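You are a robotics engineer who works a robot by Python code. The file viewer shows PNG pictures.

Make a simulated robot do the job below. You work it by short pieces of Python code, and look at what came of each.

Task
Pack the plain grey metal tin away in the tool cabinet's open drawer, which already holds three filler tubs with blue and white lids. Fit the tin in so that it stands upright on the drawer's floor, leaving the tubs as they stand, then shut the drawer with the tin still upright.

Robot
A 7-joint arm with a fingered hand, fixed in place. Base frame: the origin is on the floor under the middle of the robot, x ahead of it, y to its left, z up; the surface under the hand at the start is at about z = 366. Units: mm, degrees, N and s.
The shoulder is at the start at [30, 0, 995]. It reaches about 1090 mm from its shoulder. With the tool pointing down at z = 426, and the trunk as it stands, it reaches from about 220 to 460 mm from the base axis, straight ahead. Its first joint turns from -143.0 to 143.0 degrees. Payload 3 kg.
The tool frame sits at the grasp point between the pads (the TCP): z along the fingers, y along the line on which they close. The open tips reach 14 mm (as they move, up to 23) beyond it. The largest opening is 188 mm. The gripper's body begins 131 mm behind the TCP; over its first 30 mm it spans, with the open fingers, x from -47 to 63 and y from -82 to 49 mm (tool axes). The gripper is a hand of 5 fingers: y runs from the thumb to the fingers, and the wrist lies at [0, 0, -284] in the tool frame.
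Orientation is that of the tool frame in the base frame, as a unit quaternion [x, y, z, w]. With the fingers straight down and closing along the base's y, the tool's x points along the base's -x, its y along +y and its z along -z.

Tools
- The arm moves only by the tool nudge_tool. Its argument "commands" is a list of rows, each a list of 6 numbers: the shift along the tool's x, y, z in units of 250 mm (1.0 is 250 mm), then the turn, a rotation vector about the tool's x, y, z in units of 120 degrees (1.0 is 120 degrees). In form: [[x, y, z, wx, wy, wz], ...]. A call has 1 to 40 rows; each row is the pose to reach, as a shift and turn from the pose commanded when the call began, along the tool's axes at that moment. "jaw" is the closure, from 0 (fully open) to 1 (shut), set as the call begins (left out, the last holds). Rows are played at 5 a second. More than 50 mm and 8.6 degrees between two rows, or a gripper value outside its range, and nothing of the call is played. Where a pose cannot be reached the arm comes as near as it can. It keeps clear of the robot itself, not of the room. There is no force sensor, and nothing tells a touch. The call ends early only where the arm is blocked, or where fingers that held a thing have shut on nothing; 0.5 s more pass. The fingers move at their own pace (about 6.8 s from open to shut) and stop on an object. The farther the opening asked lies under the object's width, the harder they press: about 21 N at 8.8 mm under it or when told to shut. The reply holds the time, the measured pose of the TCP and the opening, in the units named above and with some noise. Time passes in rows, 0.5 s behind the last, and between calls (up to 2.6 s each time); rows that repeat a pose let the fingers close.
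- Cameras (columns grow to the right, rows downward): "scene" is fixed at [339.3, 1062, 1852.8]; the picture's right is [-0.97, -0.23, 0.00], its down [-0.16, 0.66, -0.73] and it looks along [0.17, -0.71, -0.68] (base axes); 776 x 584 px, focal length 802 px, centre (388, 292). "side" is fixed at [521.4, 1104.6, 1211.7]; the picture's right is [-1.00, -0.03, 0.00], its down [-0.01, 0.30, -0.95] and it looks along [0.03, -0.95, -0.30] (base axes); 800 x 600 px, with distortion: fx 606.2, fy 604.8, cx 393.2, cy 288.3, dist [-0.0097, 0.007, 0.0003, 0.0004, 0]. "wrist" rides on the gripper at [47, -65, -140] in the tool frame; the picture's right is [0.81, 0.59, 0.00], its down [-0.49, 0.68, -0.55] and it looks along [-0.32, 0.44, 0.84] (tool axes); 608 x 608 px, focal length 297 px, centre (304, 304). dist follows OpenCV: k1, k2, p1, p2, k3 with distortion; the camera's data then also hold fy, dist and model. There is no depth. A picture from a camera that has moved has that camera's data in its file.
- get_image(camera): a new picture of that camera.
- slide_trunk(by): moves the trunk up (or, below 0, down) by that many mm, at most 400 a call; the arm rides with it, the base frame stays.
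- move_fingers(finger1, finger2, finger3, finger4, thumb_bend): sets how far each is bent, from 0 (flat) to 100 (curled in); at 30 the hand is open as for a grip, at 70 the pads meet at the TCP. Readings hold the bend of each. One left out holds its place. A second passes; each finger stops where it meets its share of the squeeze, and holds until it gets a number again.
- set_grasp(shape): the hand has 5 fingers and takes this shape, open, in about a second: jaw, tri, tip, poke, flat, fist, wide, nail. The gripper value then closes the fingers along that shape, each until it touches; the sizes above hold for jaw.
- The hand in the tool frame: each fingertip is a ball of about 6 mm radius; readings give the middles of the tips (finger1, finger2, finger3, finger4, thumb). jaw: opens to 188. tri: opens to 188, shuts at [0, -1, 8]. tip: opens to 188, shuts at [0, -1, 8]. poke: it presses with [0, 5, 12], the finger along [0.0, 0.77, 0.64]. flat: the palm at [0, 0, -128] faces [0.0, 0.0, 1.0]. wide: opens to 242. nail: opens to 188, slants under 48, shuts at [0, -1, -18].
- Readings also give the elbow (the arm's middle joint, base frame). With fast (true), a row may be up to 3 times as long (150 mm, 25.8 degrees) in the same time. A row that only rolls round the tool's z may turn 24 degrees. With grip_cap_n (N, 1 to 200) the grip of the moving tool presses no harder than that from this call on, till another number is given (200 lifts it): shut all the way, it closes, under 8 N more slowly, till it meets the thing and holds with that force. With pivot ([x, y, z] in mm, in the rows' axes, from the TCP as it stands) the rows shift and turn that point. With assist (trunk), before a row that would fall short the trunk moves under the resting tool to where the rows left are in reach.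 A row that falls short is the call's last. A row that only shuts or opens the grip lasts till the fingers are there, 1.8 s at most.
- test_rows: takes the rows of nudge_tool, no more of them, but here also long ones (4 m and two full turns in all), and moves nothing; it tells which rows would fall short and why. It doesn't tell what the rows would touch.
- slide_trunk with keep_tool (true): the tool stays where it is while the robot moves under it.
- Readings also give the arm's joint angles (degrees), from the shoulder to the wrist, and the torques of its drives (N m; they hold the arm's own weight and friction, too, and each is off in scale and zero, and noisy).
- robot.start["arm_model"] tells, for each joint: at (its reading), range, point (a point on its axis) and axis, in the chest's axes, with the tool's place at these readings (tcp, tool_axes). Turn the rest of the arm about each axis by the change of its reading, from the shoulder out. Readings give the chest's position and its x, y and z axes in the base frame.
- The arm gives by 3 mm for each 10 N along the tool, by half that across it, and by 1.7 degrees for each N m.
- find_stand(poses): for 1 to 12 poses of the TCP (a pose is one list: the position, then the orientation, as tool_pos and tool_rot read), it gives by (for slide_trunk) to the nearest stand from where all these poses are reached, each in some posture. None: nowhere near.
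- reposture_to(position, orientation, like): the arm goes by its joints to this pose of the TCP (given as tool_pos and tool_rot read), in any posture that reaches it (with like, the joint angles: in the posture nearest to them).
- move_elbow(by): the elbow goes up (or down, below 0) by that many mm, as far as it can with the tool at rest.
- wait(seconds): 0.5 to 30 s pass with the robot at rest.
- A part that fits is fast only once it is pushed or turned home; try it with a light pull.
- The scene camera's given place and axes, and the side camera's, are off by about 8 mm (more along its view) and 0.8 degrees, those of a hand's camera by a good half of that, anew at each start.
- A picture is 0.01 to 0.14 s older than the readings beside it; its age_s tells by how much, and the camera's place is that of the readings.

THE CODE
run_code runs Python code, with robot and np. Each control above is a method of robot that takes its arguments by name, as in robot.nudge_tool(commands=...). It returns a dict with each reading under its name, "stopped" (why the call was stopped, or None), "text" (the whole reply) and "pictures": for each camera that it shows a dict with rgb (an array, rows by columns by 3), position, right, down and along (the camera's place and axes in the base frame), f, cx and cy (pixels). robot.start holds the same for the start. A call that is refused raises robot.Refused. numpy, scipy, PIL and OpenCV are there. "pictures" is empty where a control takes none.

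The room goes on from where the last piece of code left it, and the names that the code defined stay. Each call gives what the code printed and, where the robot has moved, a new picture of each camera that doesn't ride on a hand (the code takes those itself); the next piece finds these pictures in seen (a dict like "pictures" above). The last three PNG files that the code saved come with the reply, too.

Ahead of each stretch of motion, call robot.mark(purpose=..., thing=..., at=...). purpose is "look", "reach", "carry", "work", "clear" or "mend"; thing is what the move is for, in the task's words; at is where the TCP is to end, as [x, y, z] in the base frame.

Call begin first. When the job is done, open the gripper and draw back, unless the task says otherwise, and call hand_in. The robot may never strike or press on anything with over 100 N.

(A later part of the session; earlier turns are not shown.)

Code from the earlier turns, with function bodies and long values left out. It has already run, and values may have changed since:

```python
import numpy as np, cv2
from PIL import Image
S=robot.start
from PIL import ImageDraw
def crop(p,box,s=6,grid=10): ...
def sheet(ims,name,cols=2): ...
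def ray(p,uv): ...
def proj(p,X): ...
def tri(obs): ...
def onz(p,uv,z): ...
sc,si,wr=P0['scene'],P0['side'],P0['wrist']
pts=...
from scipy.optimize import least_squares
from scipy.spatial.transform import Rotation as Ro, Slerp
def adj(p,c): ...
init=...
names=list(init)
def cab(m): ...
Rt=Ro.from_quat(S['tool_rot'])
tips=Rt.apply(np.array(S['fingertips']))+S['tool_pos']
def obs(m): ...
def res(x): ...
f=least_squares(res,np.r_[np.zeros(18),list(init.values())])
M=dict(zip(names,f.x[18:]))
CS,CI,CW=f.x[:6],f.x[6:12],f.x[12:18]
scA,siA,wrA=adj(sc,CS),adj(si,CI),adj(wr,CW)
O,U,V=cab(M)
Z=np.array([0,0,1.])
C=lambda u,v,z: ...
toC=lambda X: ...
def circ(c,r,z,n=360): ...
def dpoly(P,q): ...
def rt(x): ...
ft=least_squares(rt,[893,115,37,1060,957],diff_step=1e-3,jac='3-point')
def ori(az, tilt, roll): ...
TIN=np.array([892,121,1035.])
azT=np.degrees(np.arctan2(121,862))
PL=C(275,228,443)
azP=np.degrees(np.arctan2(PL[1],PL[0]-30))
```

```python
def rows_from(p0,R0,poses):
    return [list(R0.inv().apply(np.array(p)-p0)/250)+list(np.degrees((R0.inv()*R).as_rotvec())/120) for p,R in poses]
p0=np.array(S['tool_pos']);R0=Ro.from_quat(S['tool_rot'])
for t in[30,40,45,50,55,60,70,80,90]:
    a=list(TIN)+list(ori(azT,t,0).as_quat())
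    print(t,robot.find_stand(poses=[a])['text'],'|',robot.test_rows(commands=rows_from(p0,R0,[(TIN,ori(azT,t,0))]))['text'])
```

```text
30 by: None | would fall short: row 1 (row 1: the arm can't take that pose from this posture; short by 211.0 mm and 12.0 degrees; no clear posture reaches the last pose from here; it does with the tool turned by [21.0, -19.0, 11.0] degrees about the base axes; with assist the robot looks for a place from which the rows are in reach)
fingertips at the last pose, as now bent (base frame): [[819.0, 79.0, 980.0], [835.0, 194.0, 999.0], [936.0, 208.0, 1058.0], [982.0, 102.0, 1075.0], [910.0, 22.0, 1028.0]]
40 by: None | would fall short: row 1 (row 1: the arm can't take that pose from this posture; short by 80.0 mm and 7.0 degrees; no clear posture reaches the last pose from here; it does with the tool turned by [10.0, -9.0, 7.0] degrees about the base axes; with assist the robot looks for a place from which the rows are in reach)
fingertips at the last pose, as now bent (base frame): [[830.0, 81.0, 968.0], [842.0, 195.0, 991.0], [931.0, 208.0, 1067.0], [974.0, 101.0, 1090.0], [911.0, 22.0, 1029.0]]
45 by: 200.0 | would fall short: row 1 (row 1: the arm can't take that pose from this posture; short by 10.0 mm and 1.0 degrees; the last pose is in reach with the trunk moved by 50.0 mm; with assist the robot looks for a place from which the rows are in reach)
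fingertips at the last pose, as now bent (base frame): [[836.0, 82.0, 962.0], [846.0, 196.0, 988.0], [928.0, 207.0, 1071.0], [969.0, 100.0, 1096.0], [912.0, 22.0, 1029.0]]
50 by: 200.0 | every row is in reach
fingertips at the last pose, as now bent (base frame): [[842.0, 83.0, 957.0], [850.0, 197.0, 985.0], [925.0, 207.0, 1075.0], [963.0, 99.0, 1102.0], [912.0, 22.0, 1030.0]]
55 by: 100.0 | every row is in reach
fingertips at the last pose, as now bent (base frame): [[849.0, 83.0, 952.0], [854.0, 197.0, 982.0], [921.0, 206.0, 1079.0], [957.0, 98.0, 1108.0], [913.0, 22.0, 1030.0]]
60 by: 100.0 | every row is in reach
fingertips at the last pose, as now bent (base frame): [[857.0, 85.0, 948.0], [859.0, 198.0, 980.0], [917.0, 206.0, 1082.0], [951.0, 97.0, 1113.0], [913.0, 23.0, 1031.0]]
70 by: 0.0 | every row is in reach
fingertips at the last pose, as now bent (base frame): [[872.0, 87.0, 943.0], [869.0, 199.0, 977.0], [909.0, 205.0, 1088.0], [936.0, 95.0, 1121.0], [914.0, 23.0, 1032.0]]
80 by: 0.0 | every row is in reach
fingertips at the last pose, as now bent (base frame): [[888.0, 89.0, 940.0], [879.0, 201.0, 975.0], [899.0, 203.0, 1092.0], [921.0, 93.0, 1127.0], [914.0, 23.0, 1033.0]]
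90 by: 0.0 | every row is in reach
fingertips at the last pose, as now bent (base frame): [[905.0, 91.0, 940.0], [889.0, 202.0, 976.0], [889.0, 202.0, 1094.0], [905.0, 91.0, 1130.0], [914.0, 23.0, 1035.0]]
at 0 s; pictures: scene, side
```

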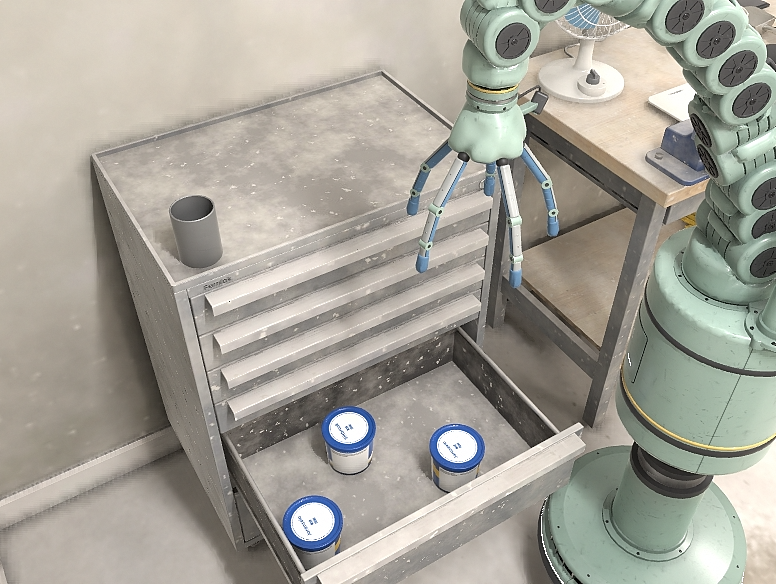

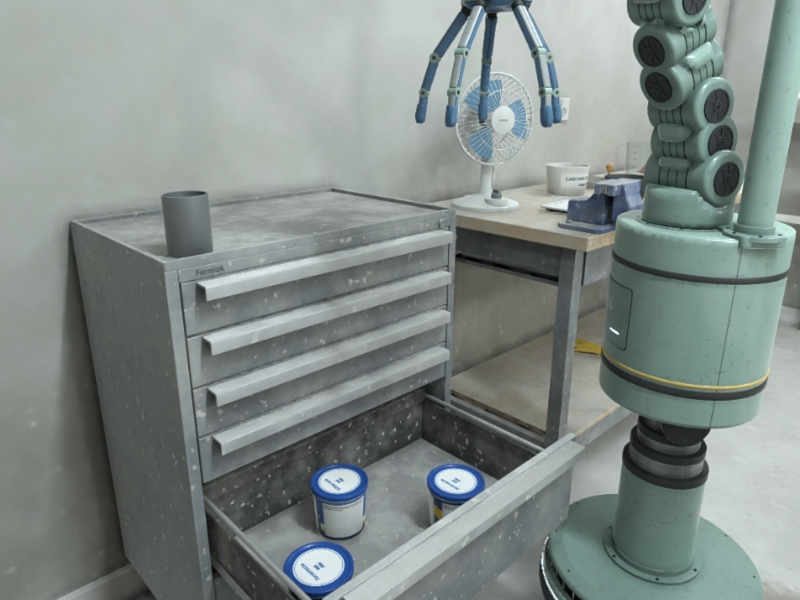

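```python
LS=60.6
def rx(a):c,s=np.cos(a),np.sin(a);return np.array([[1,0,0],[0,c,-s],[0,s,c]])
def ry(a):c,s=np.cos(a),np.sin(a);return np.array([[c,0,s],[0,1,0],[-s,0,c]])
def rz(a):c,s=np.cos(a),np.sin(a);return np.array([[c,-s,0],[s,c,0],[0,0,1]])
def fk(q,cz=1080,off=0):
    q=np.radians(q);p=np.array([30,0,cz],float);R=rz(-q[0]);P=[p]
    for f,a,n in[(ry,q[1],3),(rx,q[2],2),(ry,q[3],4),(rz,q[4],1),(ry,q[5],3)]:
        for i in range(n):
            R=R@f(a);p=p+R[:,2]*LS;P.append(p)
    R=R@rz(q[6]+OFF);p=p+R[:,2]*(283.8-LS)
    return p,R,np.array(P)
OFF=0
AM=S['arm_model'];p,R,P=fk(AM['at'],0);print(p,AM['tcp']);print(P)
d=R.T@np.array(AM['tool_axes']).T;OFF=np.arctan2(d[1,0],d[0,0]);print(np.degrees(OFF))
LO,HI=np.array(AM['range']).T
def ik(pos,Rr,cz,q0,w=0.02):
    Rm=Rr.as_matrix();q0=np.clip(q0,LO+.01,HI-.01)
    def r(q):
        p,R,_=fk(q,cz);return np.r_[p-pos,300*Ro.from_matrix(R@Rm.T).as_rotvec(),w*(q-q0)*[1,3,2,4,1,3,1]]
    f=least_squares(r,q0,bounds=(LO,HI));return f.x,np.linalg.norm(f.fun[:6])
for cz in[980,1080,1180,1280,1380,1460]:
    for t in range(30,60):
        Rr=ori(azT,t,0);pos=np.array([892,121,1027])-Rr.apply([0,0,17])
        q,e=ik(pos,Rr,cz,np.array([-8,25,0,5,0,10,-90.]))
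        if e<.5: print(cz,t,q);break
for rad in[520,580,640]:
  q=np.array([0,15,0,20,0,10,-90.])
  for z in range(1050,420,-75):
    q,e=ik(np.array([30+rad,0,z]),ori(0,45,0),980,q);print(rad,z,q,round(e,1))
```

```text
[419.8 229.6 110.8] [416.5, 227.7, 108.8]
[[ 30.    0.    0. ]
 [ 39.    4.2  59.8]
 [ 56.8  12.6 117.1]
 [ 82.9  24.8 170.4]
 [107.7  39.6 223.7]
 [131.3  57.  276.8]
 [161.9  77.6 324.8]
 [198.9 101.  366.7]
 [241.5 126.6 401.4]
 [288.5 153.8 428.2]
 [335.6 181.  455. ]
 [386.8 210.6 441.8]
 [419.6 229.6 394.6]
 [419.7 229.6 334. ]]
89.99754584509996
980 49 [ -8.   24.6   0.   -2.2  -0.   22.  -90. ]
1080 43 [ -8.   28.    0.   -3.8   0.   22.7 -90. ]
1180 40 [ -8.   29.9   0.   -2.2   0.   19.7 -90. ]
1280 40 [ -8.   32.4   0.   -1.    0.   15.6 -90. ]
1380 44 [ -8.   36.5   0.   -1.4   0.   10.6 -90. ]
520 1050 [  0.   -1.8  -0.   30.5   0.    6.2 -90. ] 0.0
520 975 [  0.   -0.1  -0.   33.7   0.    0.2 -90. ] 0.0
520 900 [  0.    2.9   0.   36.1   0.   -5.9 -90. ] 0.0
520 825 [  0.    7.1   0.   37.    0.  -11.3 -90. ] 3.6
520 750 [  0.   12.1   0.   37.    0.  -16.3 -90. ] 4.6
520 675 [  0.   17.5   0.   36.2  -0.  -20.8 -90. ] 0.0
520 600 [ -0.   22.8   0.   33.9  -0.  -23.  -90. ] 0.0
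520 525 [ -0.   28.    0.   30.6  -0.  -23.8 -90. ] 0.0
520 450 [ -0.   33.    0.   26.3  -0.  -23.1 -90. ] 0.0
580 1050 [  0.    1.8  -0.   27.    0.    7.1 -90. ] 0.0
580 975 [  0.    3.3  -0.   30.1   0.    1.6 -90. ] 0.0
580 900 [ -0.    5.9   0.   32.2   0.   -3.8 -90. ] 0.0
580 825 [ -0.    9.4   0.   33.3   0.   -8.8 -90. ] 0.0
580 750 [ -0.   13.7   0.   33.3   0.  -13.1 -90. ] 0.0
580 675 [ -0.   18.4   0.   32.3  -0.  -16.4 -90. ] 0.0
580 600 [ -0.   23.2   0.   30.1  -0.  -18.4 -90. ] 0.0
580 525 [ -0.   28.1   0.   27.   -0.  -19.1 -90. ] 0.0
580 450 [ -0.   33.1   0.   22.8  -0.  -18.6 -90. ] 0.0
640 1050 [  0.    5.5  -0.   23.    0.    8.8 -90. ] 0.0
640 975 [  0.    6.8  -0.   26.    0.    3.6 -90. ] 0.0
640 900 [ -0.    9.    0.   28.    0.   -1.3 -90. ] 0.0
640 825 [ -0.   12.    0.   29.    0.   -5.7 -90. ] 0.0
640 750 [ -0.   15.7   0.   29.    0.   -9.4 -90. ] 0.0
640 675 [ -0.   19.9   0.   28.   -0.  -12.2 -90. ] 0.0
640 600 [ -0.   24.3   0.   26.   -0.  -13.9 -90. ] 0.0
640 525 [ -0.   29.    0.   22.9  -0.  -14.5 -90. ] 0.0
640 450 [ -0.   34.1   0.   18.6  -0.  -13.8 -90. ] 0.0
at 0 s; pictures: none, as the robot has not moved
```

```python
def fk(q,cz=1080):
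    q=np.radians(q);p=np.array([30,0,cz],float);R=rz(-q[0]);P=[p]
    for f,a,n,L in[(ry,q[1],3,LS),(rx,q[2],2,LS),(ry,q[3],4,LS),(rz,q[4],1,56.5),(ry,q[5],3,LS)]:
        for i in range(n):
            R=R@f(a);p=p+R[:,2]*L;P.append(p)
    R=R@rz(q[6]+OFF);p=p+R[:,2]*(283.8-LS)
    return p,R,np.array(P)
toT=lambda X:R0.inv().apply(X-p0)
for k,a,b in[('base2',(503,162),(521,3)),('k1',(514.5,221.5),(542.5,53.5)),('k2',(516,258.7),(546,91.5)),('f3k1',(435.5,210),(461.5,53.5)),('f3k2',(425.5,244.5),(453.5,92))]:
    X,e=tri([(scA,a),(siA,b)]);t=toT(X);print(k,t,np.hypot(*t[:2]),e)
def onplane(p,uv,P,n):
    o,d=ray(p,uv);return o+d*((P-o)@n)/(d@n)
for p,uv in[(scA,(470,340)),(scA,(559,432)),(siA,(430,395.5)),(siA,(545,450))]:
    print('rail',toC(onplane(p,uv,C(637,0,0),U)))
print('backtop',toC(onplane(siA,(424,389),C(0,-59,0),V)))
print('floorBL',toC(onz(wrA,(166,222),367)))
for nm,(u,v) in dict(A=(M['Au'],M['Av']),B=(M['Bu'],M['Bv']),C=(M['Cu'],M['Cv'])).items():
    for p in(scA,wrA):
        im=p['rgb'].astype(int);m=(im[...,2]-im[...,0]>60)
        c=C(u,v,478);rs=[]
        for a in np.linspace(0,6.28,24,endpoint=False):
            rr=np.arange(30,70,.5);uv=proj(p,c+np.c_[rr*np.cos(a),rr*np.sin(a),0*rr]).astype(int)
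            h=m[np.clip(uv[:,1],0,583),uv[:,0]]
            if h.any(): rs.append(rr[h].max())
        print(nm,np.median(rs))
sheet([crop(sc,(440,40,570,170),6),crop(si,(400,0,580,130),5)],'a.png')
```

```text
base2 [  24.7   36.8 -133.9] 44.33569734414165 [1.3, 1.3]
k1 [ 49.   67.5 -73.6] 83.37732475193037 [1.8, 1.8]
k2 [ 55.7  80.6 -28.9] 97.95598612057121 [0.1, 0.1]
f3k1 [-47.9  66.6 -73.3] 82.0712493872702 [0.3, 0.3]
f3k2 [-56.5  79.3 -28.1] 97.40346308223876 [0.3, 0.3]
rail [637.   -2.1 492.5]
rail [637.  313.1 497.4]
rail [637.  -32.9 501.6]
rail [637.  299.4 501.6]
backtop [642.4 -59.  507.8]
floorBL [ 35.1 -62.9 367. ]
A 57.75
A 56.0
B 57.0
B 56.25
C 57.5
C 56.5
at 0 s; pictures: a.png
```

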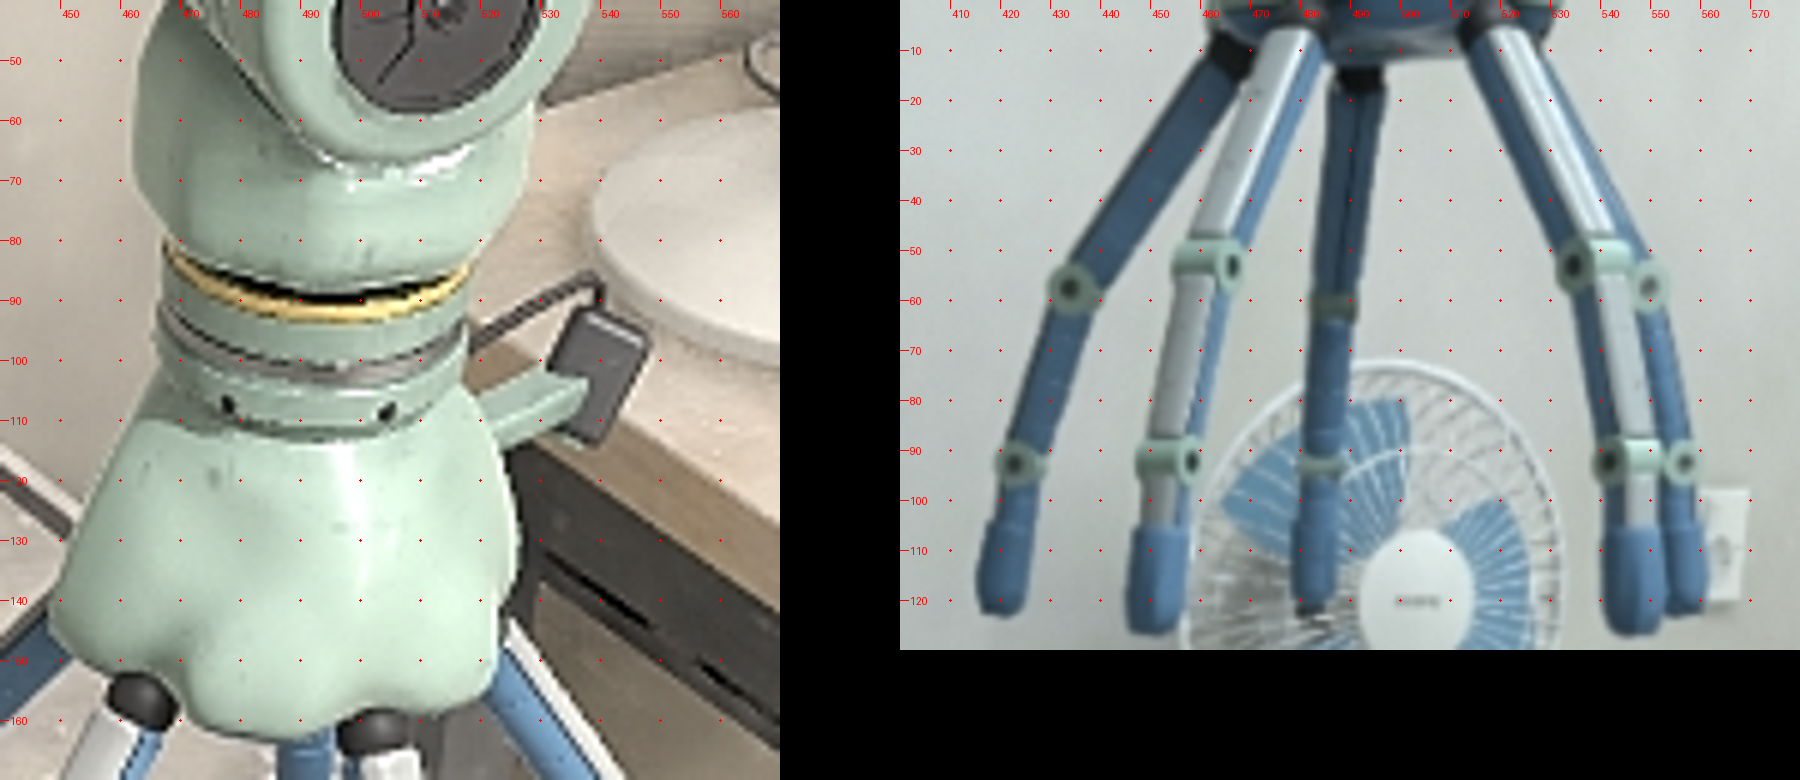

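```python
FL=np.array([79,47.4,36.6])
def fpts(a,d):
    an=np.radians([a,a-d,a-2*d]);return np.vstack([[40,-140],np.array([40,-140])+np.cumsum(np.c_[FL*np.sin(an),FL*np.cos(an)],0)])
s=least_squares(lambda x:fpts(*x)[-1]-[6,8],[5,25]).x;print(s)
def finger(b): t=(b-30)/40;return fpts(32.6+t*(s[0]-32.6),14.3+t*(s[1]-14.3))
for b in(0,30,40,45,50,55,60,70,100):print(b,finger(b).ravel())
FA=np.radians([-18,54,126,198,270])
def hand(bends):
    L=[]
    for a,b in zip(FA,bends):
        F=finger(b)
        for i in range(3):
            for t in np.linspace(0,1,7)[1:]:
                r,z=F[i]+t*(F[i+1]-F[i]);L.append([r*np.cos(a),r*np.sin(a),z,8 if i<2 else 7])
    for a in np.linspace(0,6.28,10,endpoint=False):
        L+=[[36*np.cos(a),36*np.sin(a),-143,16],[30*np.cos(a),30*np.sin(a),-165,16]]
    L+=[[0,0,-195,36],[0,0,-225,38],[0,0,-255,44],[47,-65,-147,18],[52,-72,-162,16]]
    return np.array(L)
def dbox(P,lo,hi):
    d=np.maximum(np.array(lo)-P,P-np.array(hi));return np.linalg.norm(np.maximum(d,0),axis=1)+np.minimum(d.max(1),0)
def dcyl(P,c,r,z0,z1):
    d=np.c_[np.hypot(P[:,0]-c[0],P[:,1]-c[1])-r,np.maximum(z0-P[:,2],P[:,2]-z1)];return np.linalg.norm(np.maximum(d,0),axis=1)+np.minimum(d.max(1),0)
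def clear(Sp,dv=0):
    P=np.c_[(Sp[:,:3]-O)@U,(Sp[:,:3]-O)@V,Sp[:,2]];r=Sp[:,3]
    D={'cab':dbox(P,[0,-452,0],[673,3,968]),'hand':dbox(P,[47,0,622],[626,36,929]),'panel':dbox(P,[23,347+dv,360],[649,393+dv,560]),
       'wl':dbox(P,[25,-60,360],[38,347+dv,502]),'wr':dbox(P,[633,-60,360],[646,347+dv,502]),'floor':dbox(P,[25,-60,350],[646,347+dv,367])}
    for k in'ABC':D[k]=dcyl(P,(M[k+'u'],M[k+'v']+dv),57,367,483)
    return {k:round(float((d-r).min()),0) for k,d in D.items()}
def spheres(pos,Rr,bends,q=None,cz=980):
    H=hand(bends);Sp=np.c_[Rr.apply(H[:,:3])+pos,H[:,3]]
    if q is not None:
        P=fk(q,cz)[2][:-1];Sp=np.vstack([Sp,np.c_[P,np.linspace(70,50,len(P))]])
    return Sp
out=[]
for roll in(0,180):
  for u in range(230,580,15):
    for v in range(40,290,15):
      for da in(-20,-10,0,10,20,30):
        G=C(u,v,367+68);az=np.degrees(np.arctan2(G[1],G[0]-30))+da;Rr=ori(az,44,roll);pos=G-Rr.apply([0,0,17])
        c=clear(spheres(pos,Rr,[46]*5));c.pop('floor')
        ct=clear(np.array([[*C(u,v,z),36] for z in(450,540,700)]));ct.pop('floor')
        out.append((min(min(c.values()),min(ct.values())),roll,u,v,da,min(c,key=c.get),min(c.values()),min(ct,key=ct.get),min(ct.values())))
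out.sort(reverse=True)
for da in(0,10,20):
  for roll in(0,180):
    for o in [o for o in out if o[4]==da and o[1]==roll][:3]:print(o)
```

```text
[ 6.6 26.7]
0 [  40.  -140.   102.4  -91.5  137.1  -59.3  161.7  -32.1]
30 [  40.  -140.    82.6  -73.4   97.4  -28.4  100.     8.1]
40 [  40.  -140.    74.7  -69.1   81.9  -22.2   76.4   14. ]
45 [  40.  -140.    70.7  -67.2   73.9  -19.9   64.4   15.4]
50 [  40.  -140.    66.5  -65.6   65.7  -18.2   52.3   15.9]
55 [  40.  -140.    62.2  -64.2   57.5  -17.    40.4   15.4]
60 [  40.  -140.    57.9  -63.    49.2  -16.4   28.7   13.8]
70 [  40.  -140.    49.   -61.5   32.7  -17.     6.     8. ]
100 [  40.  -140.    22.3  -63.   -13.5  -31.9  -49.9  -28.7]
(19.0, 0, 245, 220, 0, 'B', 19.0, 'C', 46.0)
(19.0, 0, 245, 205, 0, 'B', 19.0, 'C', 47.0)
(19.0, 0, 230, 220, 0, 'B', 19.0, 'C', 31.0)
(25.0, 180, 245, 205, 0, 'A', 25.0, 'C', 47.0)
(24.0, 180, 245, 220, 0, 'panel', 24.0, 'C', 46.0)
(16.0, 180, 230, 205, 0, 'C', 16.0, 'C', 32.0)
(20.0, 0, 230, 220, 10, 'B', 20.0, 'C', 31.0)
(19.0, 0, 230, 235, 10, 'B', 19.0, 'C', 31.0)
(18.0, 0, 245, 235, 10, 'B', 18.0, 'C', 46.0)
(26.0, 180, 245, 220, 10, 'B', 26.0, 'C', 46.0)
(23.0, 180, 245, 205, 10, 'A', 23.0, 'C', 47.0)
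(21.0, 180, 245, 235, 10, 'panel', 21.0, 'C', 46.0)
(23.0, 0, 230, 220, 20, 'C', 23.0, 'C', 31.0)
(20.0, 0, 230, 235, 20, 'C', 20.0, 'C', 31.0)
(19.0, 0, 230, 250, 20, 'C', 19.0, 'C', 34.0)
(23.0, 180, 245, 235, 20, 'B', 23.0, 'C', 46.0)
(23.0, 180, 230, 235, 20, 'C', 23.0, 'C', 31.0)
(20.0, 180, 245, 220, 20, 'B', 20.0, 'C', 46.0)
at 0 s; pictures: none, as the robot has not moved
```

```python
from scipy.interpolate import CubicSpline
CP=np.array([416.2,227.7,1188.7]);CR=Ro.from_quat([0,1,0,0])
def show(r):
    print('stopped',r['stopped'])
    for k in('t','tool_pos','tool_rot','opening','bend','fingertips','joint angles','joint torques','chest position'):print(' ',k,r[k])
    print('  err',np.array(r['tool_pos'])-CP,np.degrees((Ro.from_quat(r['tool_rot'])*CR.inv()).as_rotvec()))
def plan(way,step=35,ang=6,rnd=40):
    P=np.array([CP]+[w[0] for w in way]);Rs=Ro.concatenate([CR]+[w[1] for w in way])
    c=np.maximum(np.linalg.norm(np.diff(P,axis=0),axis=1)/step,np.degrees((Rs[:-1].inv()*Rs[1:]).magnitude())/ang)+1e-6
    T=np.r_[0,np.cumsum(c)];n=int(np.ceil(T[-1]))+2
    v=np.ones(n);v[0]=v[-1]=.33
    if n>3:v[1]=v[-2]=.67
    ts=np.minimum(np.cumsum(v)/v.sum()*T[-1],T[-1]);sl=Slerp(T,Rs);o=[]
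    for t in ts:
        h=min(rnd/step,t,T[-1]-t);tt=np.linspace(t-h,t+h,11)
        o.append((np.array([np.interp(tt,T,P[:,i]).mean() for i in range(3)]),sl(t)))
    return o
def go(poses,**kw):
    global CP,CR,last
    last=robot.nudge_tool(commands=rows_from(CP,CR,poses),**kw);CP,CR=poses[-1];show(last);return last
def test(poses):
    t=robot.test_rows(commands=rows_from(CP,CR,poses))['text'];print(len(poses),t);return t.startswith('every')
TILT=43;RG=ori(azT,TILT,0);G0=np.array([892,121,1027.]);PG=G0-RG.apply([0,0,16]);PRE=PG-RG.apply([0,0,95])
robot.mark(purpose='reach',thing='grey metal tin',at=PG.tolist())
r=robot.slide_trunk(by=120,keep_tool=True);show(r)
if test(plan([(PRE,RG),(PG,RG)])):
    go(plan([(PRE,RG)],step=38),jaw=0.3)
    w1=robot.get_image(camera='wrist')['pictures']['wrist'];Image.fromarray(w1['rgb']).resize((1216,1216),Image.LANCZOS).save('w.png')
```

```text
stopped None
  t 2.5
  tool_pos [416.7, 228.6, 1187.6]
  tool_rot [-0.001, 1.0, -0.001, 0.001]
  opening 188.2
  bend [30.0, 30.0, 30.0, 30.0, 30.0]
  fingertips [[94.8, -30.2, 8.4], [59.3, 81.1, 8.0], [-59.2, 80.5, 8.0], [-95.4, -31.1, 8.6], [0.0, -99.7, 7.1]]
  joint angles [-30.1, 9.2, -0.2, 9.7, 0.4, 37.9, -59.6]
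  joint torques [-0.52, -10.83, -0.68, -4.5, -0.05, 0.07, -0.11]
  chest position [1.4, 0.2, 1086.5]
  err [ 0.5  0.9 -1.1] [-0.1 -0.1  0.1]
17 would fall short: row 17 (row 17: the arm can't take that pose from this posture; short by 10.0 mm and 0.0 degrees; the last pose is in reach with the trunk moved by 50.0 mm; with assist the robot looks for a place from which the rows are in reach)
fingertips at the last pose, as now bent (base frame): [[823.0, 80.0, 968.0], [833.0, 194.0, 992.0], [918.0, 207.0, 1073.0], [960.0, 99.0, 1098.0], [901.0, 21.0, 1033.0]]
at 2 s; pictures: scene, side
```

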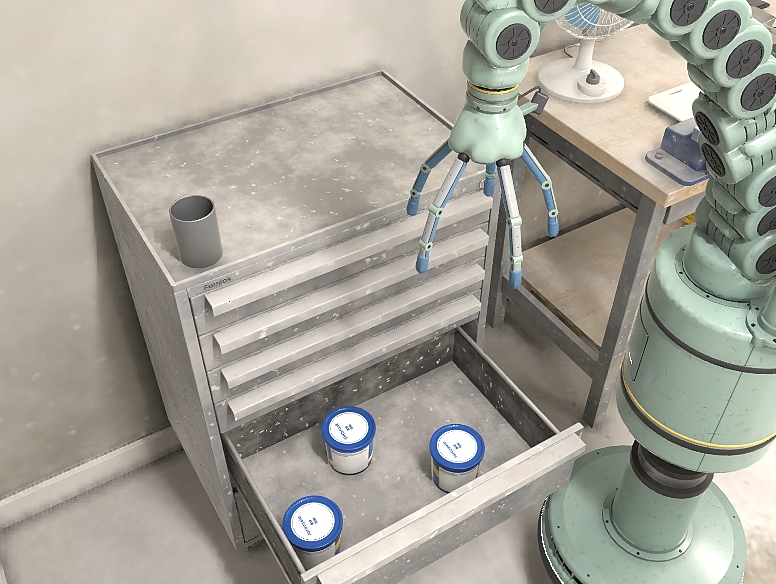

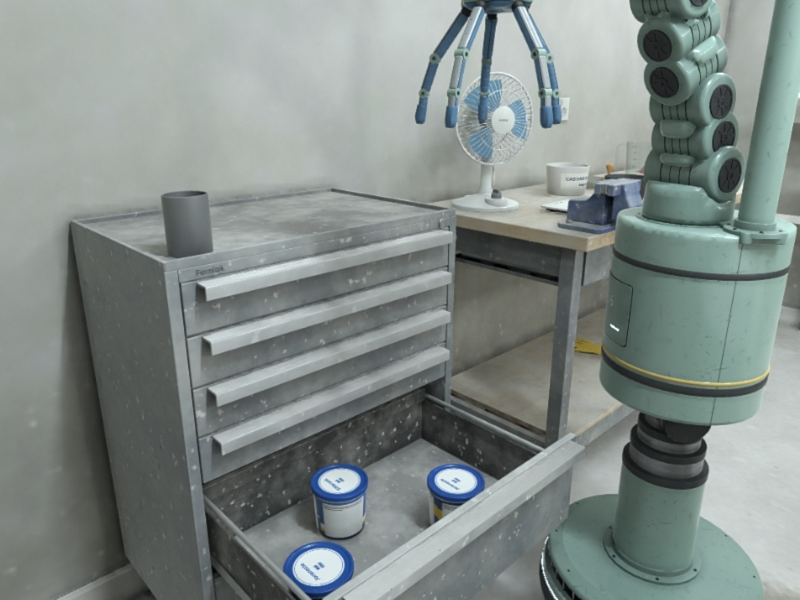

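```python
print(r['text'])
```

```text
t: 2.5
tool_pos: [416.7, 228.6, 1187.6]
tool_rot: [-0.001, 1.0, -0.001, 0.001]
opening: 188.2
shape: jaw
bend: [30.0, 30.0, 30.0, 30.0, 30.0]
fingertips: [[94.8, -30.2, 8.4], [59.3, 81.1, 8.0], [-59.2, 80.5, 8.0], [-95.4, -31.1, 8.6], [0.0, -99.7, 7.1]]
joint angles: [-30.1, 9.2, -0.2, 9.7, 0.4, 37.9, -59.6]
joint torques: [-0.52, -10.83, -0.68, -4.5, -0.05, 0.07, -0.11]
elbow: [239.9, 123.9, 1486.5]
out of reach, approached as far as the arm can: row 1
trunk travel left (down, up): [-110.0, 380.0]
chest position: [1.4, 0.2, 1086.5]
chest axes: [[1.0, 0.0, 0.0], [0.0, 1.0, 0.0], [0.0, 0.0, 1.0]]
at 2 s; pictures: none, as the robot has not moved
```

```python
CP=np.array([416.5,228.3,1188.0])
robot.mark(purpose='reach',thing='grey metal tin',at=PG.tolist())
pl=plan([(PRE,RG)],step=38)
if test(pl):
    go(pl,jaw=0.3)
    if np.linalg.norm(np.array(last['tool_pos'])-CP)<15:
        r=robot.slide_trunk(by=100,keep_tool=True);show(r);print(r['text'])
    w1=robot.get_image(camera='wrist')['pictures']['wrist'];Image.fromarray(w1['rgb']).resize((1216,1216),Image.LANCZOS).save('w.png')
```

```text
14 every row is in reach
fingertips at the last pose, as now bent (base frame): [[758.0, 70.0, 1038.0], [769.0, 185.0, 1062.0], [854.0, 197.0, 1143.0], [896.0, 90.0, 1168.0], [836.0, 12.0, 1103.0]]
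stopped None
  t 5.8
  tool_pos [816.1, 110.7, 1109.7]
  tool_rot [-0.064, 0.928, 0.026, 0.366]
  opening 128.5
  bend [42.0, 42.0, 42.0, 42.0, 43.0]
  fingertips [[68.3, -22.7, 8.2], [41.6, 57.6, 7.8], [-41.9, 58.1, 8.5], [-67.5, -21.7, 8.1], [0.7, -71.9, 7.9]]
  joint angles [-17.5, 18.2, 6.3, 7.9, -6.1, 16.7, -91.7]
  joint torques [-0.36, -16.32, -2.43, -5.65, -0.14, -0.67, -0.05]
  chest position [1.4, 0.2, 1086.5]
  err [-0.9  0.2  1.5] [ 0.1 -0.  -0.1]
stopped None
  t 7.9
  tool_pos [816.3, 112.7, 1109.1]
  tool_rot [-0.065, 0.928, 0.027, 0.366]
  opening 128.5
  bend [42.0, 42.0, 42.0, 42.0, 43.0]
  fingertips [[68.3, -22.7, 8.2], [41.6, 57.6, 7.8], [-41.9, 58.1, 8.5], [-67.5, -21.7, 8.1], [0.7, -71.9, 7.9]]
  joint angles [-18.7, 19.1, 8.0, 12.1, -8.4, 10.2, -90.6]
  joint torques [-0.01, -16.78, -2.37, -5.28, -0.14, -0.89, -0.06]
  chest position [-0.5, -0.5, 1186.6]
  err [-0.7  2.2  0.9] [ 0.2 -0.   0.1]
t: 7.9
tool_pos: [816.3, 112.7, 1109.1]
tool_rot: [-0.065, 0.928, 0.027, 0.366]
opening: 128.5
shape: jaw
bend: [42.0, 42.0, 42.0, 42.0, 43.0]
fingertips: [[68.3, -22.7, 8.2], [41.6, 57.6, 7.8], [-41.9, 58.1, 8.5], [-67.5, -21.7, 8.1], [0.7, -71.9, 7.9]]
joint angles: [-18.7, 19.1, 8.0, 12.1, -8.4, 10.2, -90.6]
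joint torques: [-0.01, -16.78, -2.37, -5.28, -0.14, -0.89, -0.06]
elbow: [412.1, 54.3, 1409.4]
trunk travel left (down, up): [-210.0, 280.0]
chest position: [-0.5, -0.5, 1186.6]
chest axes: [[1.0, 0.0, -0.0001], [0.0, 1.0, 0.0], [0.0001, 0.0, 1.0]]
at 8 s; pictures: scene, side, w.png
```

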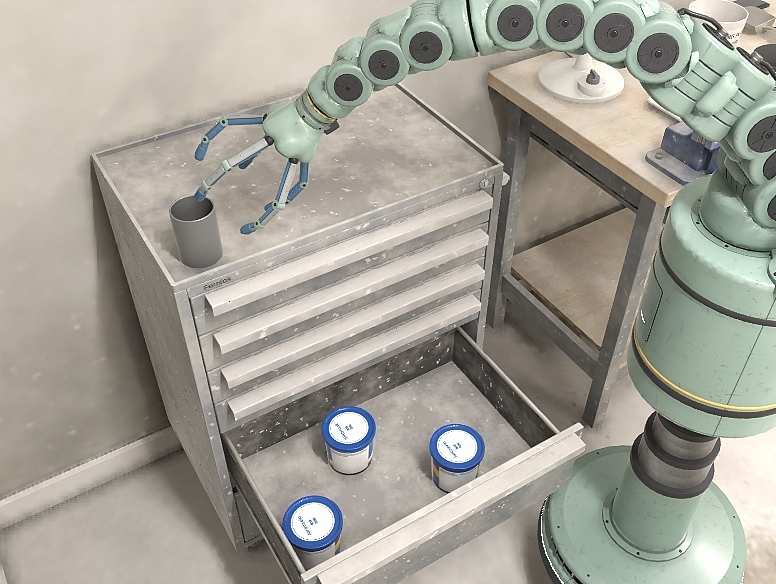

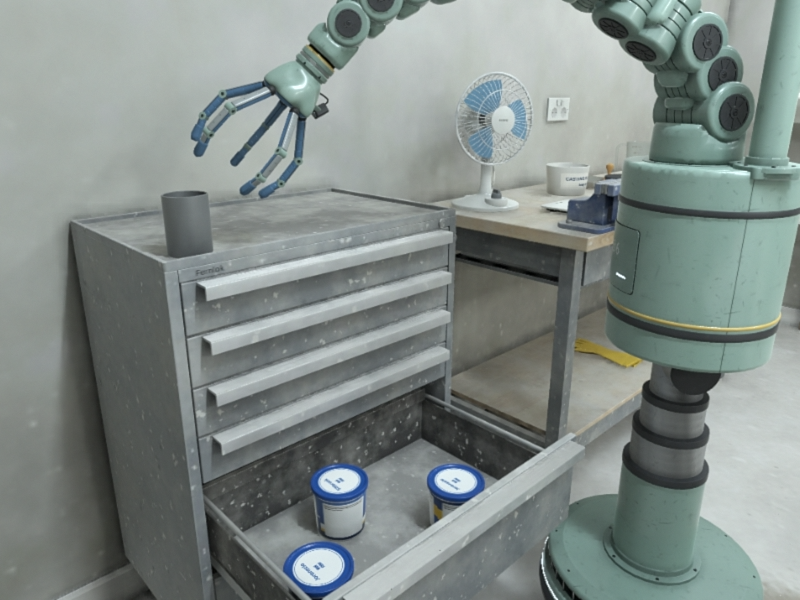

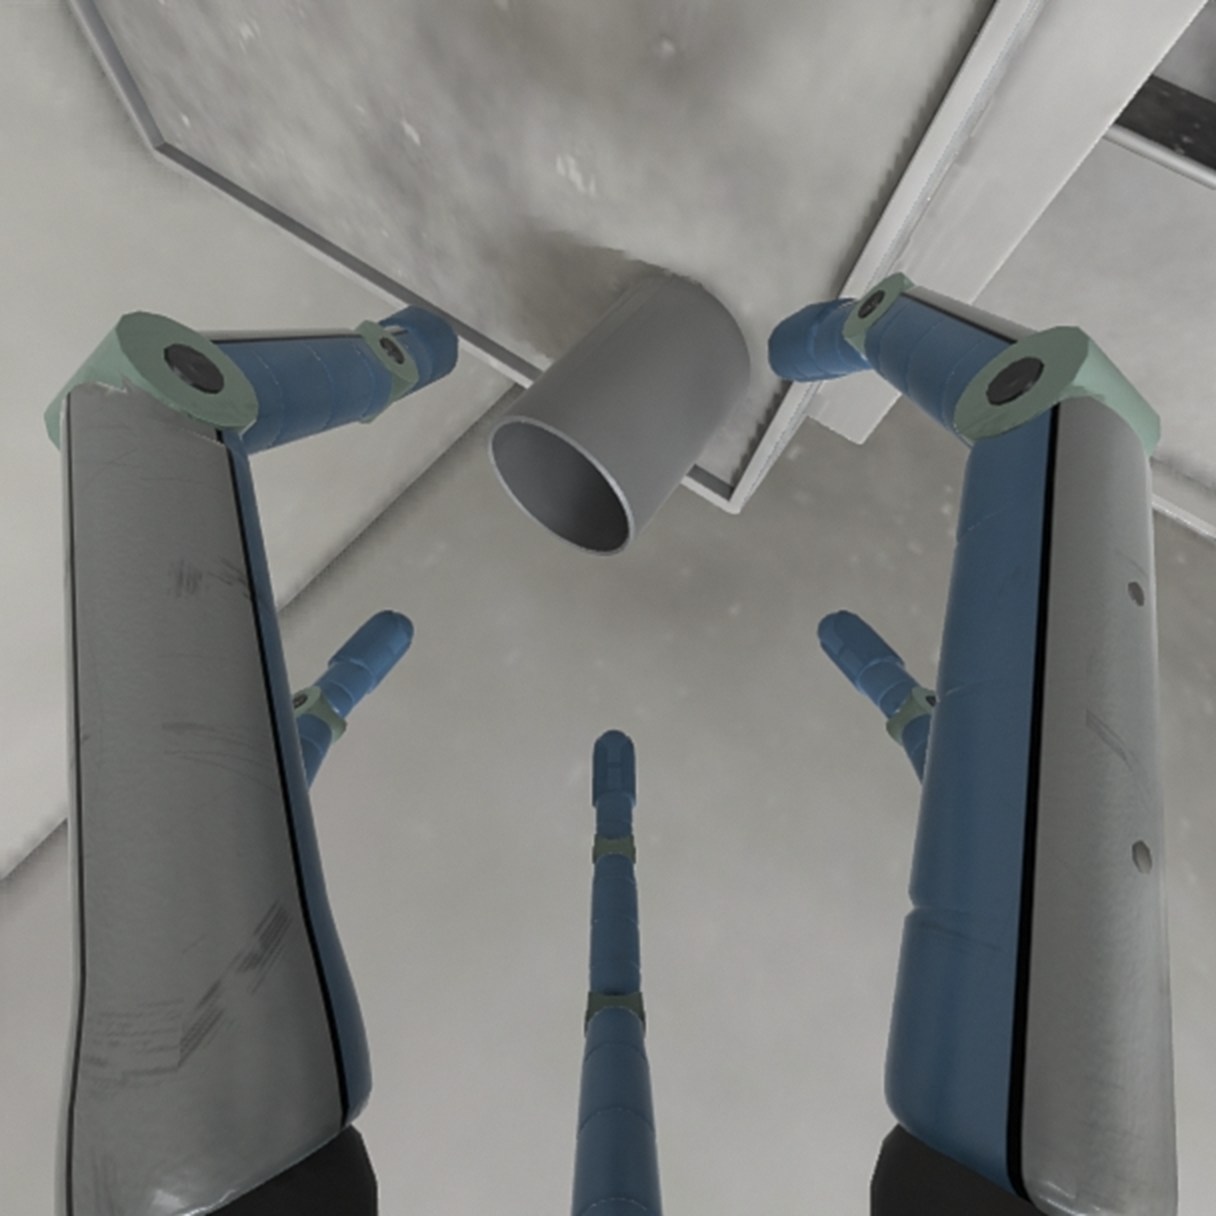

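```python
def wadj(p,Rt):
    c=np.r_[Rt.apply(R0.inv().apply(CW[:3])),Rt.apply(R0.inv().apply(CW[3:]))];return adj(p,c)
def over(p,sets,box,s=5):
    im=crop(p,box,s);d=ImageDraw.Draw(im)
    for X,rad,col in sets:
        for u,v in proj(p,X):
            x,y=(u-box[0])*s,(v-box[1])*s;d.ellipse([x-rad,y-rad,x+rad,y+rad],outline=col)
    return im
def tipsW(r):return Ro.from_quat(r['tool_rot']).apply(np.array(r['fingertips']))+r['tool_pos']
w1A=wadj(w1,RG);s1=adj(seen['scene'],CS);i1=adj(seen['side'],CI)
x=ft.x;sets=[(circ(x,x[2],x[3],40),1,'red'),(circ(x,x[2],x[4],40),1,'lime'),(tipsW(r),4,'yellow'),(np.array([C(0,0,968),C(0,-452,968),C(47,35,928),C(673,0,968)]),4,'magenta')]
sheet([over(w1A,sets,(190,120,440,385),4)],'a.png',1)
sheet([over(s1,sets,(150,130,290,300)),over(i1,sets,(150,110,290,290))],'b.png')
```

```text
at 8 s; pictures: a.png, b.png
```

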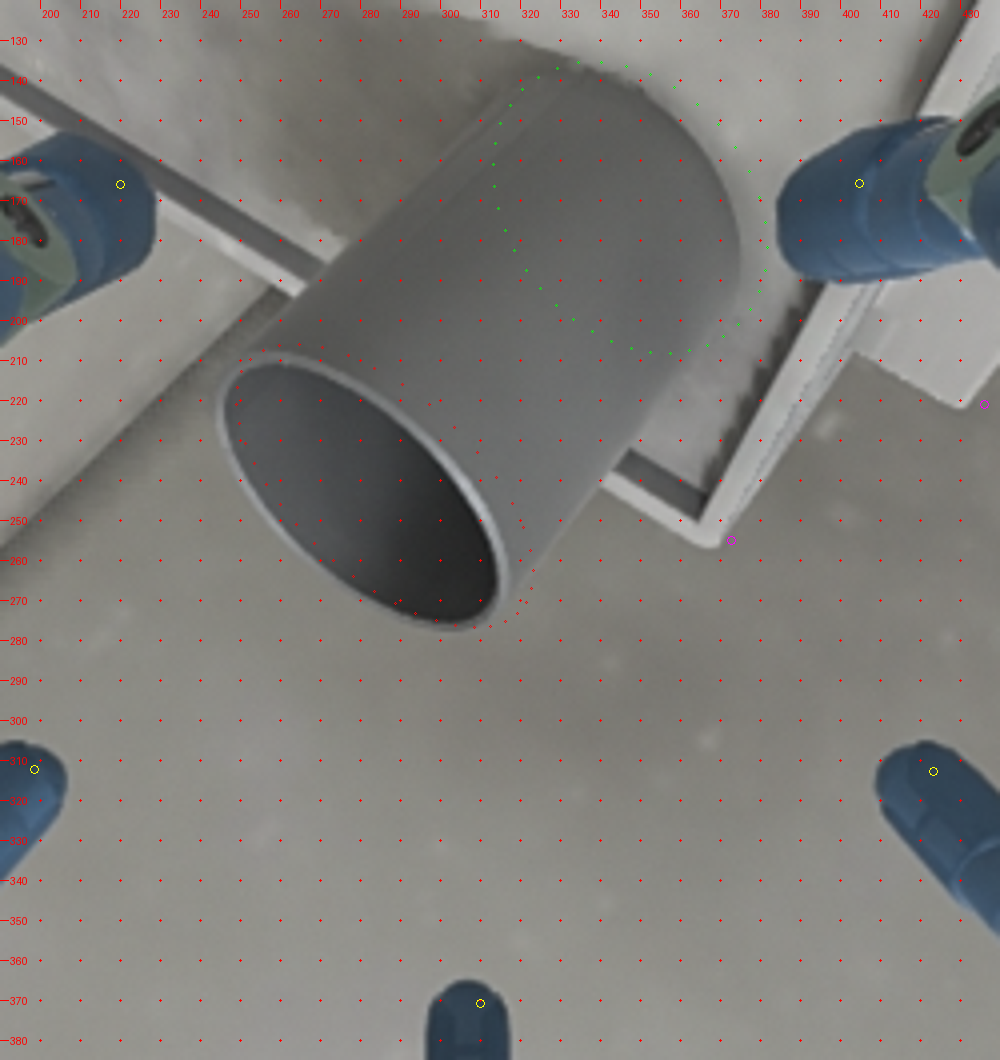

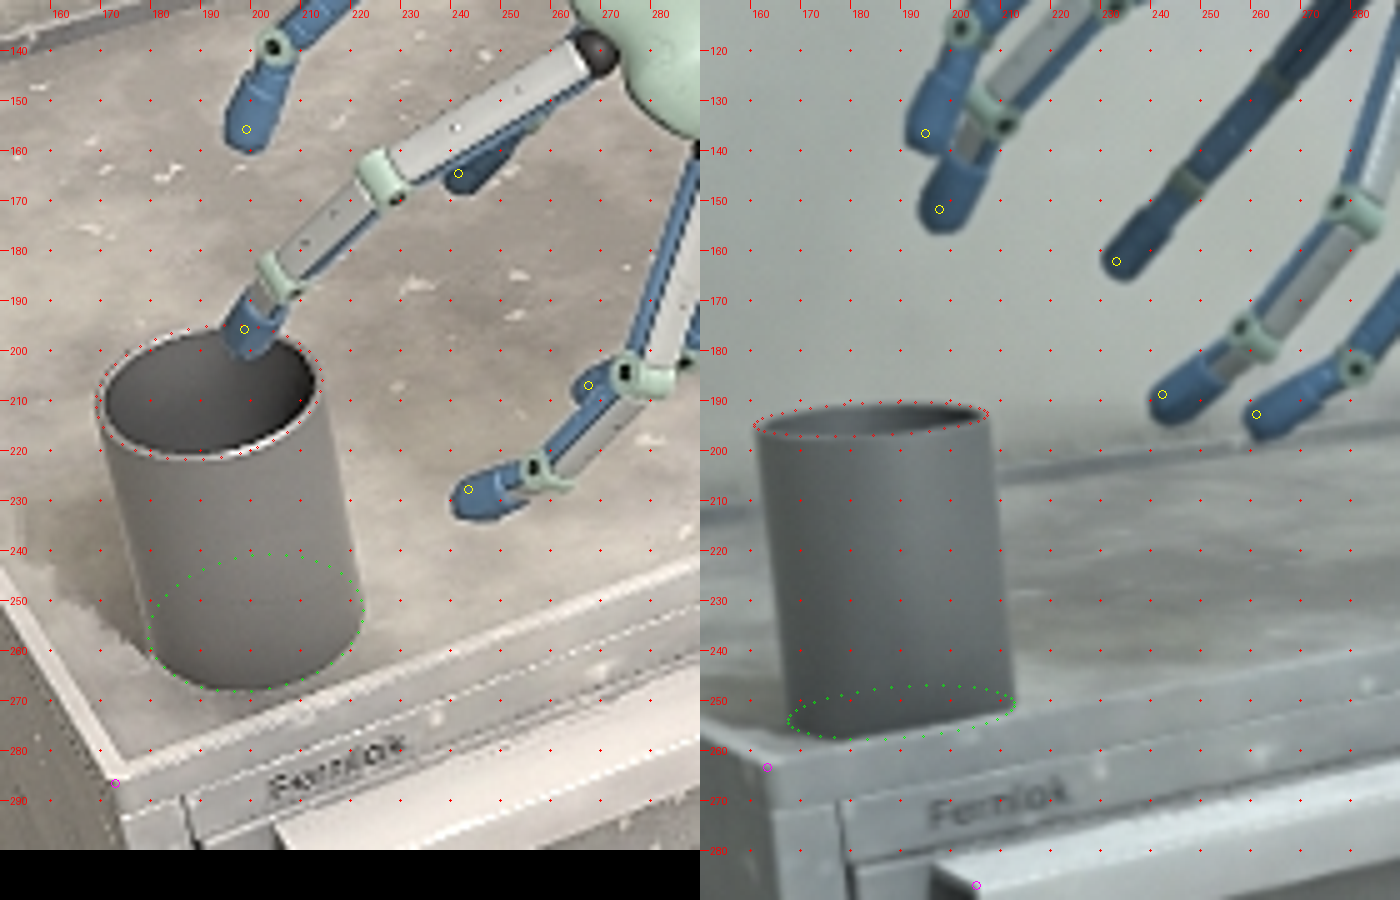

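```python
r1=r;T1=tipsW(r1);R1=Ro.from_quat(r1['tool_rot'])
def wadj2(p,Rt,c): return adj(p,np.r_[Rt.apply(R0.inv().apply(c[:3])),Rt.apply(R0.inv().apply(c[3:]))])
def dcirc(p,c,rad,z,q):
    P=proj(p,circ(c,rad,z,181));i=int(np.argmin(np.linalg.norm((P[1:]+P[:-1])/2-q,axis=1)));t=P[i+1]-P[i];t/=np.linalg.norm(t);d=q-P[i];return t[0]*d[1]-t[1]*d[0]
n0=len(f.x)
def res2(x):
    rr=list(res(x[:n0]));m=dict(zip(names,x[18:n0]));O_,U_,V_=cab(m);C_=lambda u,v,z:O_+u*U_+v*V_+z*Z
    t=x[n0:n0+5];e=x[n0+5:n0+8]
    a,b,c0=adj(sc,x[:6]),adj(si,x[6:12]),adj(wr,x[12:18]);c1=wadj2(w1,R1,x[12:18]);c1['position']=c1['position']+e
    for cam,zz,qs in[(a,3,[(168.8,211),(214.2,205.5),(197,195),(187,222),(176,200.3),(207,216.7)]),(a,4,[(198,267.8),(222.7,251),(181.5,261),(215,263)]),
        (b,3,[(161,195.5),(207.7,193),(190,190.5),(180,197.6)]),(c0,4,[(41,330),(20,306.3),(2,302.8),(33,315.3)]),
        (c1,3,[(244,223),(259,207.5),(317.5,265),(303,277.8),(290,218),(270,261),(310,243),(252,244)]),(c1,4,[(375,182),(360,148.5),(370,162),(350,141)])]:
        rr+=[dcirc(cam,t,t[2],t[zz],np.array(q))/.6 for q in qs]
    for X,q in[(C_(0,0,m['H']),(368.7,258)),(C_(0,-m['D'],m['H']),(75.5,75.5)),(C_(m['u3'],m['vf']+m['hd'],m['h0']),(430.5,223))]: rr+=list((proj(c1,X)[0]-q)/1)
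    for i,q in[(1,(418,314.5)),(2,(307,373.5)),(3,(197.5,314.5))]: rr+=list((proj(c1,T1[i]+e)[0]-q)/1.5)
    for i,q in[(0,(397,171)),(4,(216,172))]: rr+=list((proj(c1,T1[i]+e)[0]-q)/3)
    for i,q,q2 in[(0,(268,207.5),(262,194.5)),(1,(244,230),(243.3,191)),(2,(199.3,197.5),(198,153)),(3,(199,156.5),(194.7,137.3)),(4,(242,165.5),(234,162.7))]:
        rr+=list((proj(a,T1[i]+e)[0]-q)/.9)+list((proj(b,T1[i]+e)[0]-q2)/.9)
    return np.r_[rr,e/0.7]
f2=least_squares(res2,np.r_[f.x,ft.x,0,0,0],loss='soft_l1',f_scale=2,x_scale='jac')
M=dict(zip(names,f2.x[18:n0]));print({k:round(float(v),1) for k,v in M.items()});print(np.round(f2.x[:18].reshape(3,6),2).tolist(),np.sqrt(np.mean(f2.fun**2)),np.abs(f2.fun).max())
print(f2.x[n0:]);CS,CI,CW=f2.x[:6],f2.x[6:12],f2.x[12:18];O,U,V=cab(M);TN=f2.x[n0:n0+5]
scA,siA=adj(sc,CS),adj(si,CI)
for k,a,b in[('f3k1',(226,165.5),(228.5,107)),('f3k2',(205.5,185),(208.5,132.5)),('f2k1',(279,205),(281,152.5)),('f2k2',(259.5,225),(260.5,177.5))]:
    X,e=tri([(scA,a),(siA,b)]);t=R1.inv().apply(X-r1['tool_pos']);print(k,t,np.hypot(*t[:2]),e)
G0=np.array([TN[0],TN[1],TN[3]-33]);PG=G0-RG.apply([0,0,8]);print(PG)
test(plan([(PG,RG)],step=20));test(plan([(PG+RG.apply([0,0,6]),RG)],step=20))
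```

```text
{'ox': 900.6, 'oy': 212.8, 'yaw': 225.0, 'H': 968.7, 'W': 673.6, 'D': 455.2, 'u1': 22.8, 'u2': 648.4, 'v1': 347.1, 'v2': 360.5, 'zp': 560.3, 'u3': 47.1, 'u4': 625.6, 'hd': 32.2, 'zh': 556.6, 'zt': 479.2, 'zf': 368.2, 'ub': 635.0, 'vb': -59.8, 'ua': 22884.1, 'Au': 274.8, 'Av': 61.2, 'Bu': 445.6, 'Bv': 220.1, 'Cu': 106.3, 'Cv': 220.9, 'h0': 928.4, 'dh': 93.2, 'vf': 2.9, 'zl': 564.8}
[[0.08, 1.73, -2.18, -0.09, 0.11, 0.22], [-0.69, -12.74, 1.22, 0.28, -0.02, 0.23], [-2.24, -1.11, -0.66, 0.09, -0.51, -0.33]] 0.802352288465073 4.476623758344582
[ 892.9  118.8   36.4 1059.9  962.6   -0.6    0.3   -1. ]
f3k1 [-48.3  67.  -74.6] 82.57385327734109 [0.7, 0.7]
f3k2 [-48.4  68.8 -26.1] 84.14004856251572 [1.1, 1.1]
f2k1 [ 49.2  65.8 -75.2] 82.16079287885417 [0.1, 0.1]
f2k2 [ 50.4  70.7 -26.5] 86.81184182252566 [0.1, 0.1]
[ 887.5  118.1 1032.7]
8 every row is in reach
fingertips at the last pose, as now bent (base frame): [[847.0, 91.0, 982.0], [854.0, 173.0, 999.0], [915.0, 181.0, 1057.0], [945.0, 105.0, 1075.0], [903.0, 48.0, 1028.0]]
8 every row is in reach
fingertips at the last pose, as now bent (base frame): [[851.0, 91.0, 977.0], [858.0, 173.0, 995.0], [919.0, 182.0, 1052.0], [949.0, 105.0, 1070.0], [907.0, 49.0, 1024.0]]
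at 8 s; pictures: scene, side
```

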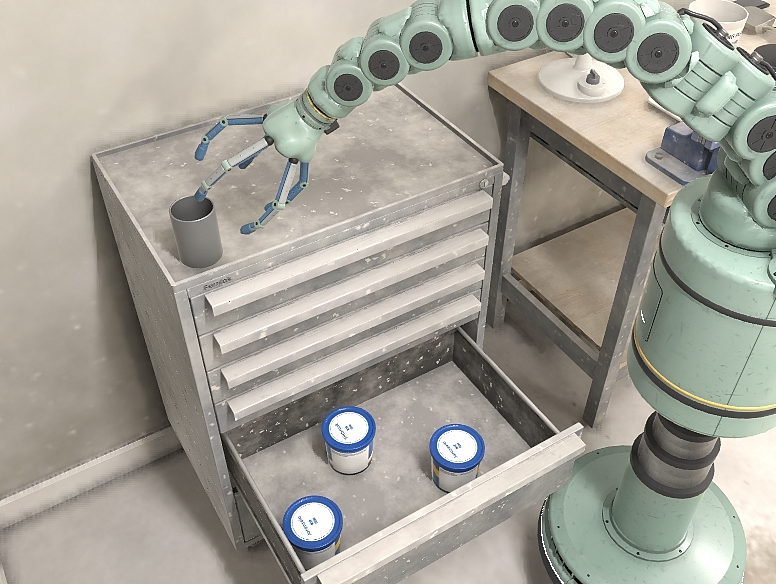

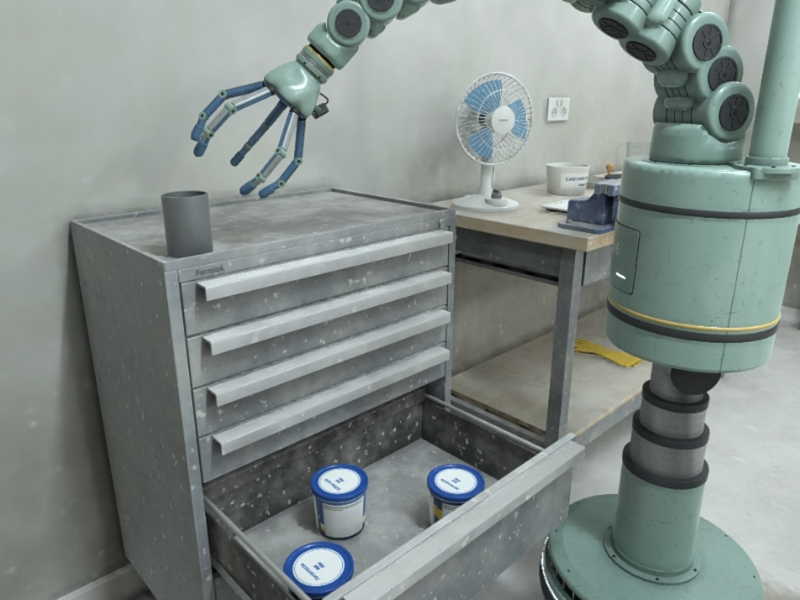

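```python
CP=np.array([816.3,112.2,1109.0])
G0=np.array([TN[0]+0.5,TN[1],TN[3]-31]);PG=G0-RG.apply([0,0,8])
robot.mark(purpose='reach',thing='grey metal tin',at=PG.tolist())
go(plan([(PG,RG)],step=25))
def wpic(name='w.png'):
    p=robot.get_image(camera='wrist')['pictures']['wrist'];Image.fromarray(p['rgb']).resize((1216,1216),Image.LANCZOS).save(name);return p
def fixed():
    return adj(robot.get_image(camera='scene')['pictures']['scene'],CS),adj(robot.get_image(camera='side')['pictures']['side'],CI)
w2=wpic();s2,i2=fixed()
print(tipsW(last),np.linalg.norm(tipsW(last)[:,:2]-TN[:2],axis=1))
sets=[(circ(TN,TN[2],TN[3],40),1,'red'),(circ(TN,TN[2],TN[4],40),1,'lime')]
sheet([over(s2,sets,(130,150,290,300)),over(i2,sets,(130,130,290,290))],'b.png')
```

```text
stopped None
  t 9.8
  tool_pos [887.8, 117.7, 1034.8]
  tool_rot [-0.064, 0.928, 0.026, 0.365]
  opening 128.5
  bend [42.0, 42.0, 42.0, 42.0, 43.0]
  fingertips [[68.3, -22.7, 8.2], [41.6, 57.6, 7.8], [-41.9, 58.1, 8.5], [-67.5, -21.7, 8.1], [0.7, -71.9, 7.9]]
  joint angles [-16.3, 30.0, 6.0, -1.1, 3.3, 17.2, -94.6]
  joint torques [-0.81, -17.11, -0.98, -4.99, -0.06, -0.68, -0.08]
  chest position [-0.7, -0.5, 1186.6]
  err [-0.2 -0.4  0.1] [ 0.1  0.1 -0.1]
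[[ 846.9   89.2  982.2]
 [ 855.   171.3 1000.8]
 [ 915.9  180.2 1057.2]
 [ 945.2  103.7 1074.8]
 [ 902.5   47.2 1028.4]] [54.7 64.8 65.6 54.5 72.3]
at 10 s; pictures: scene, side, w.png, b.png
```

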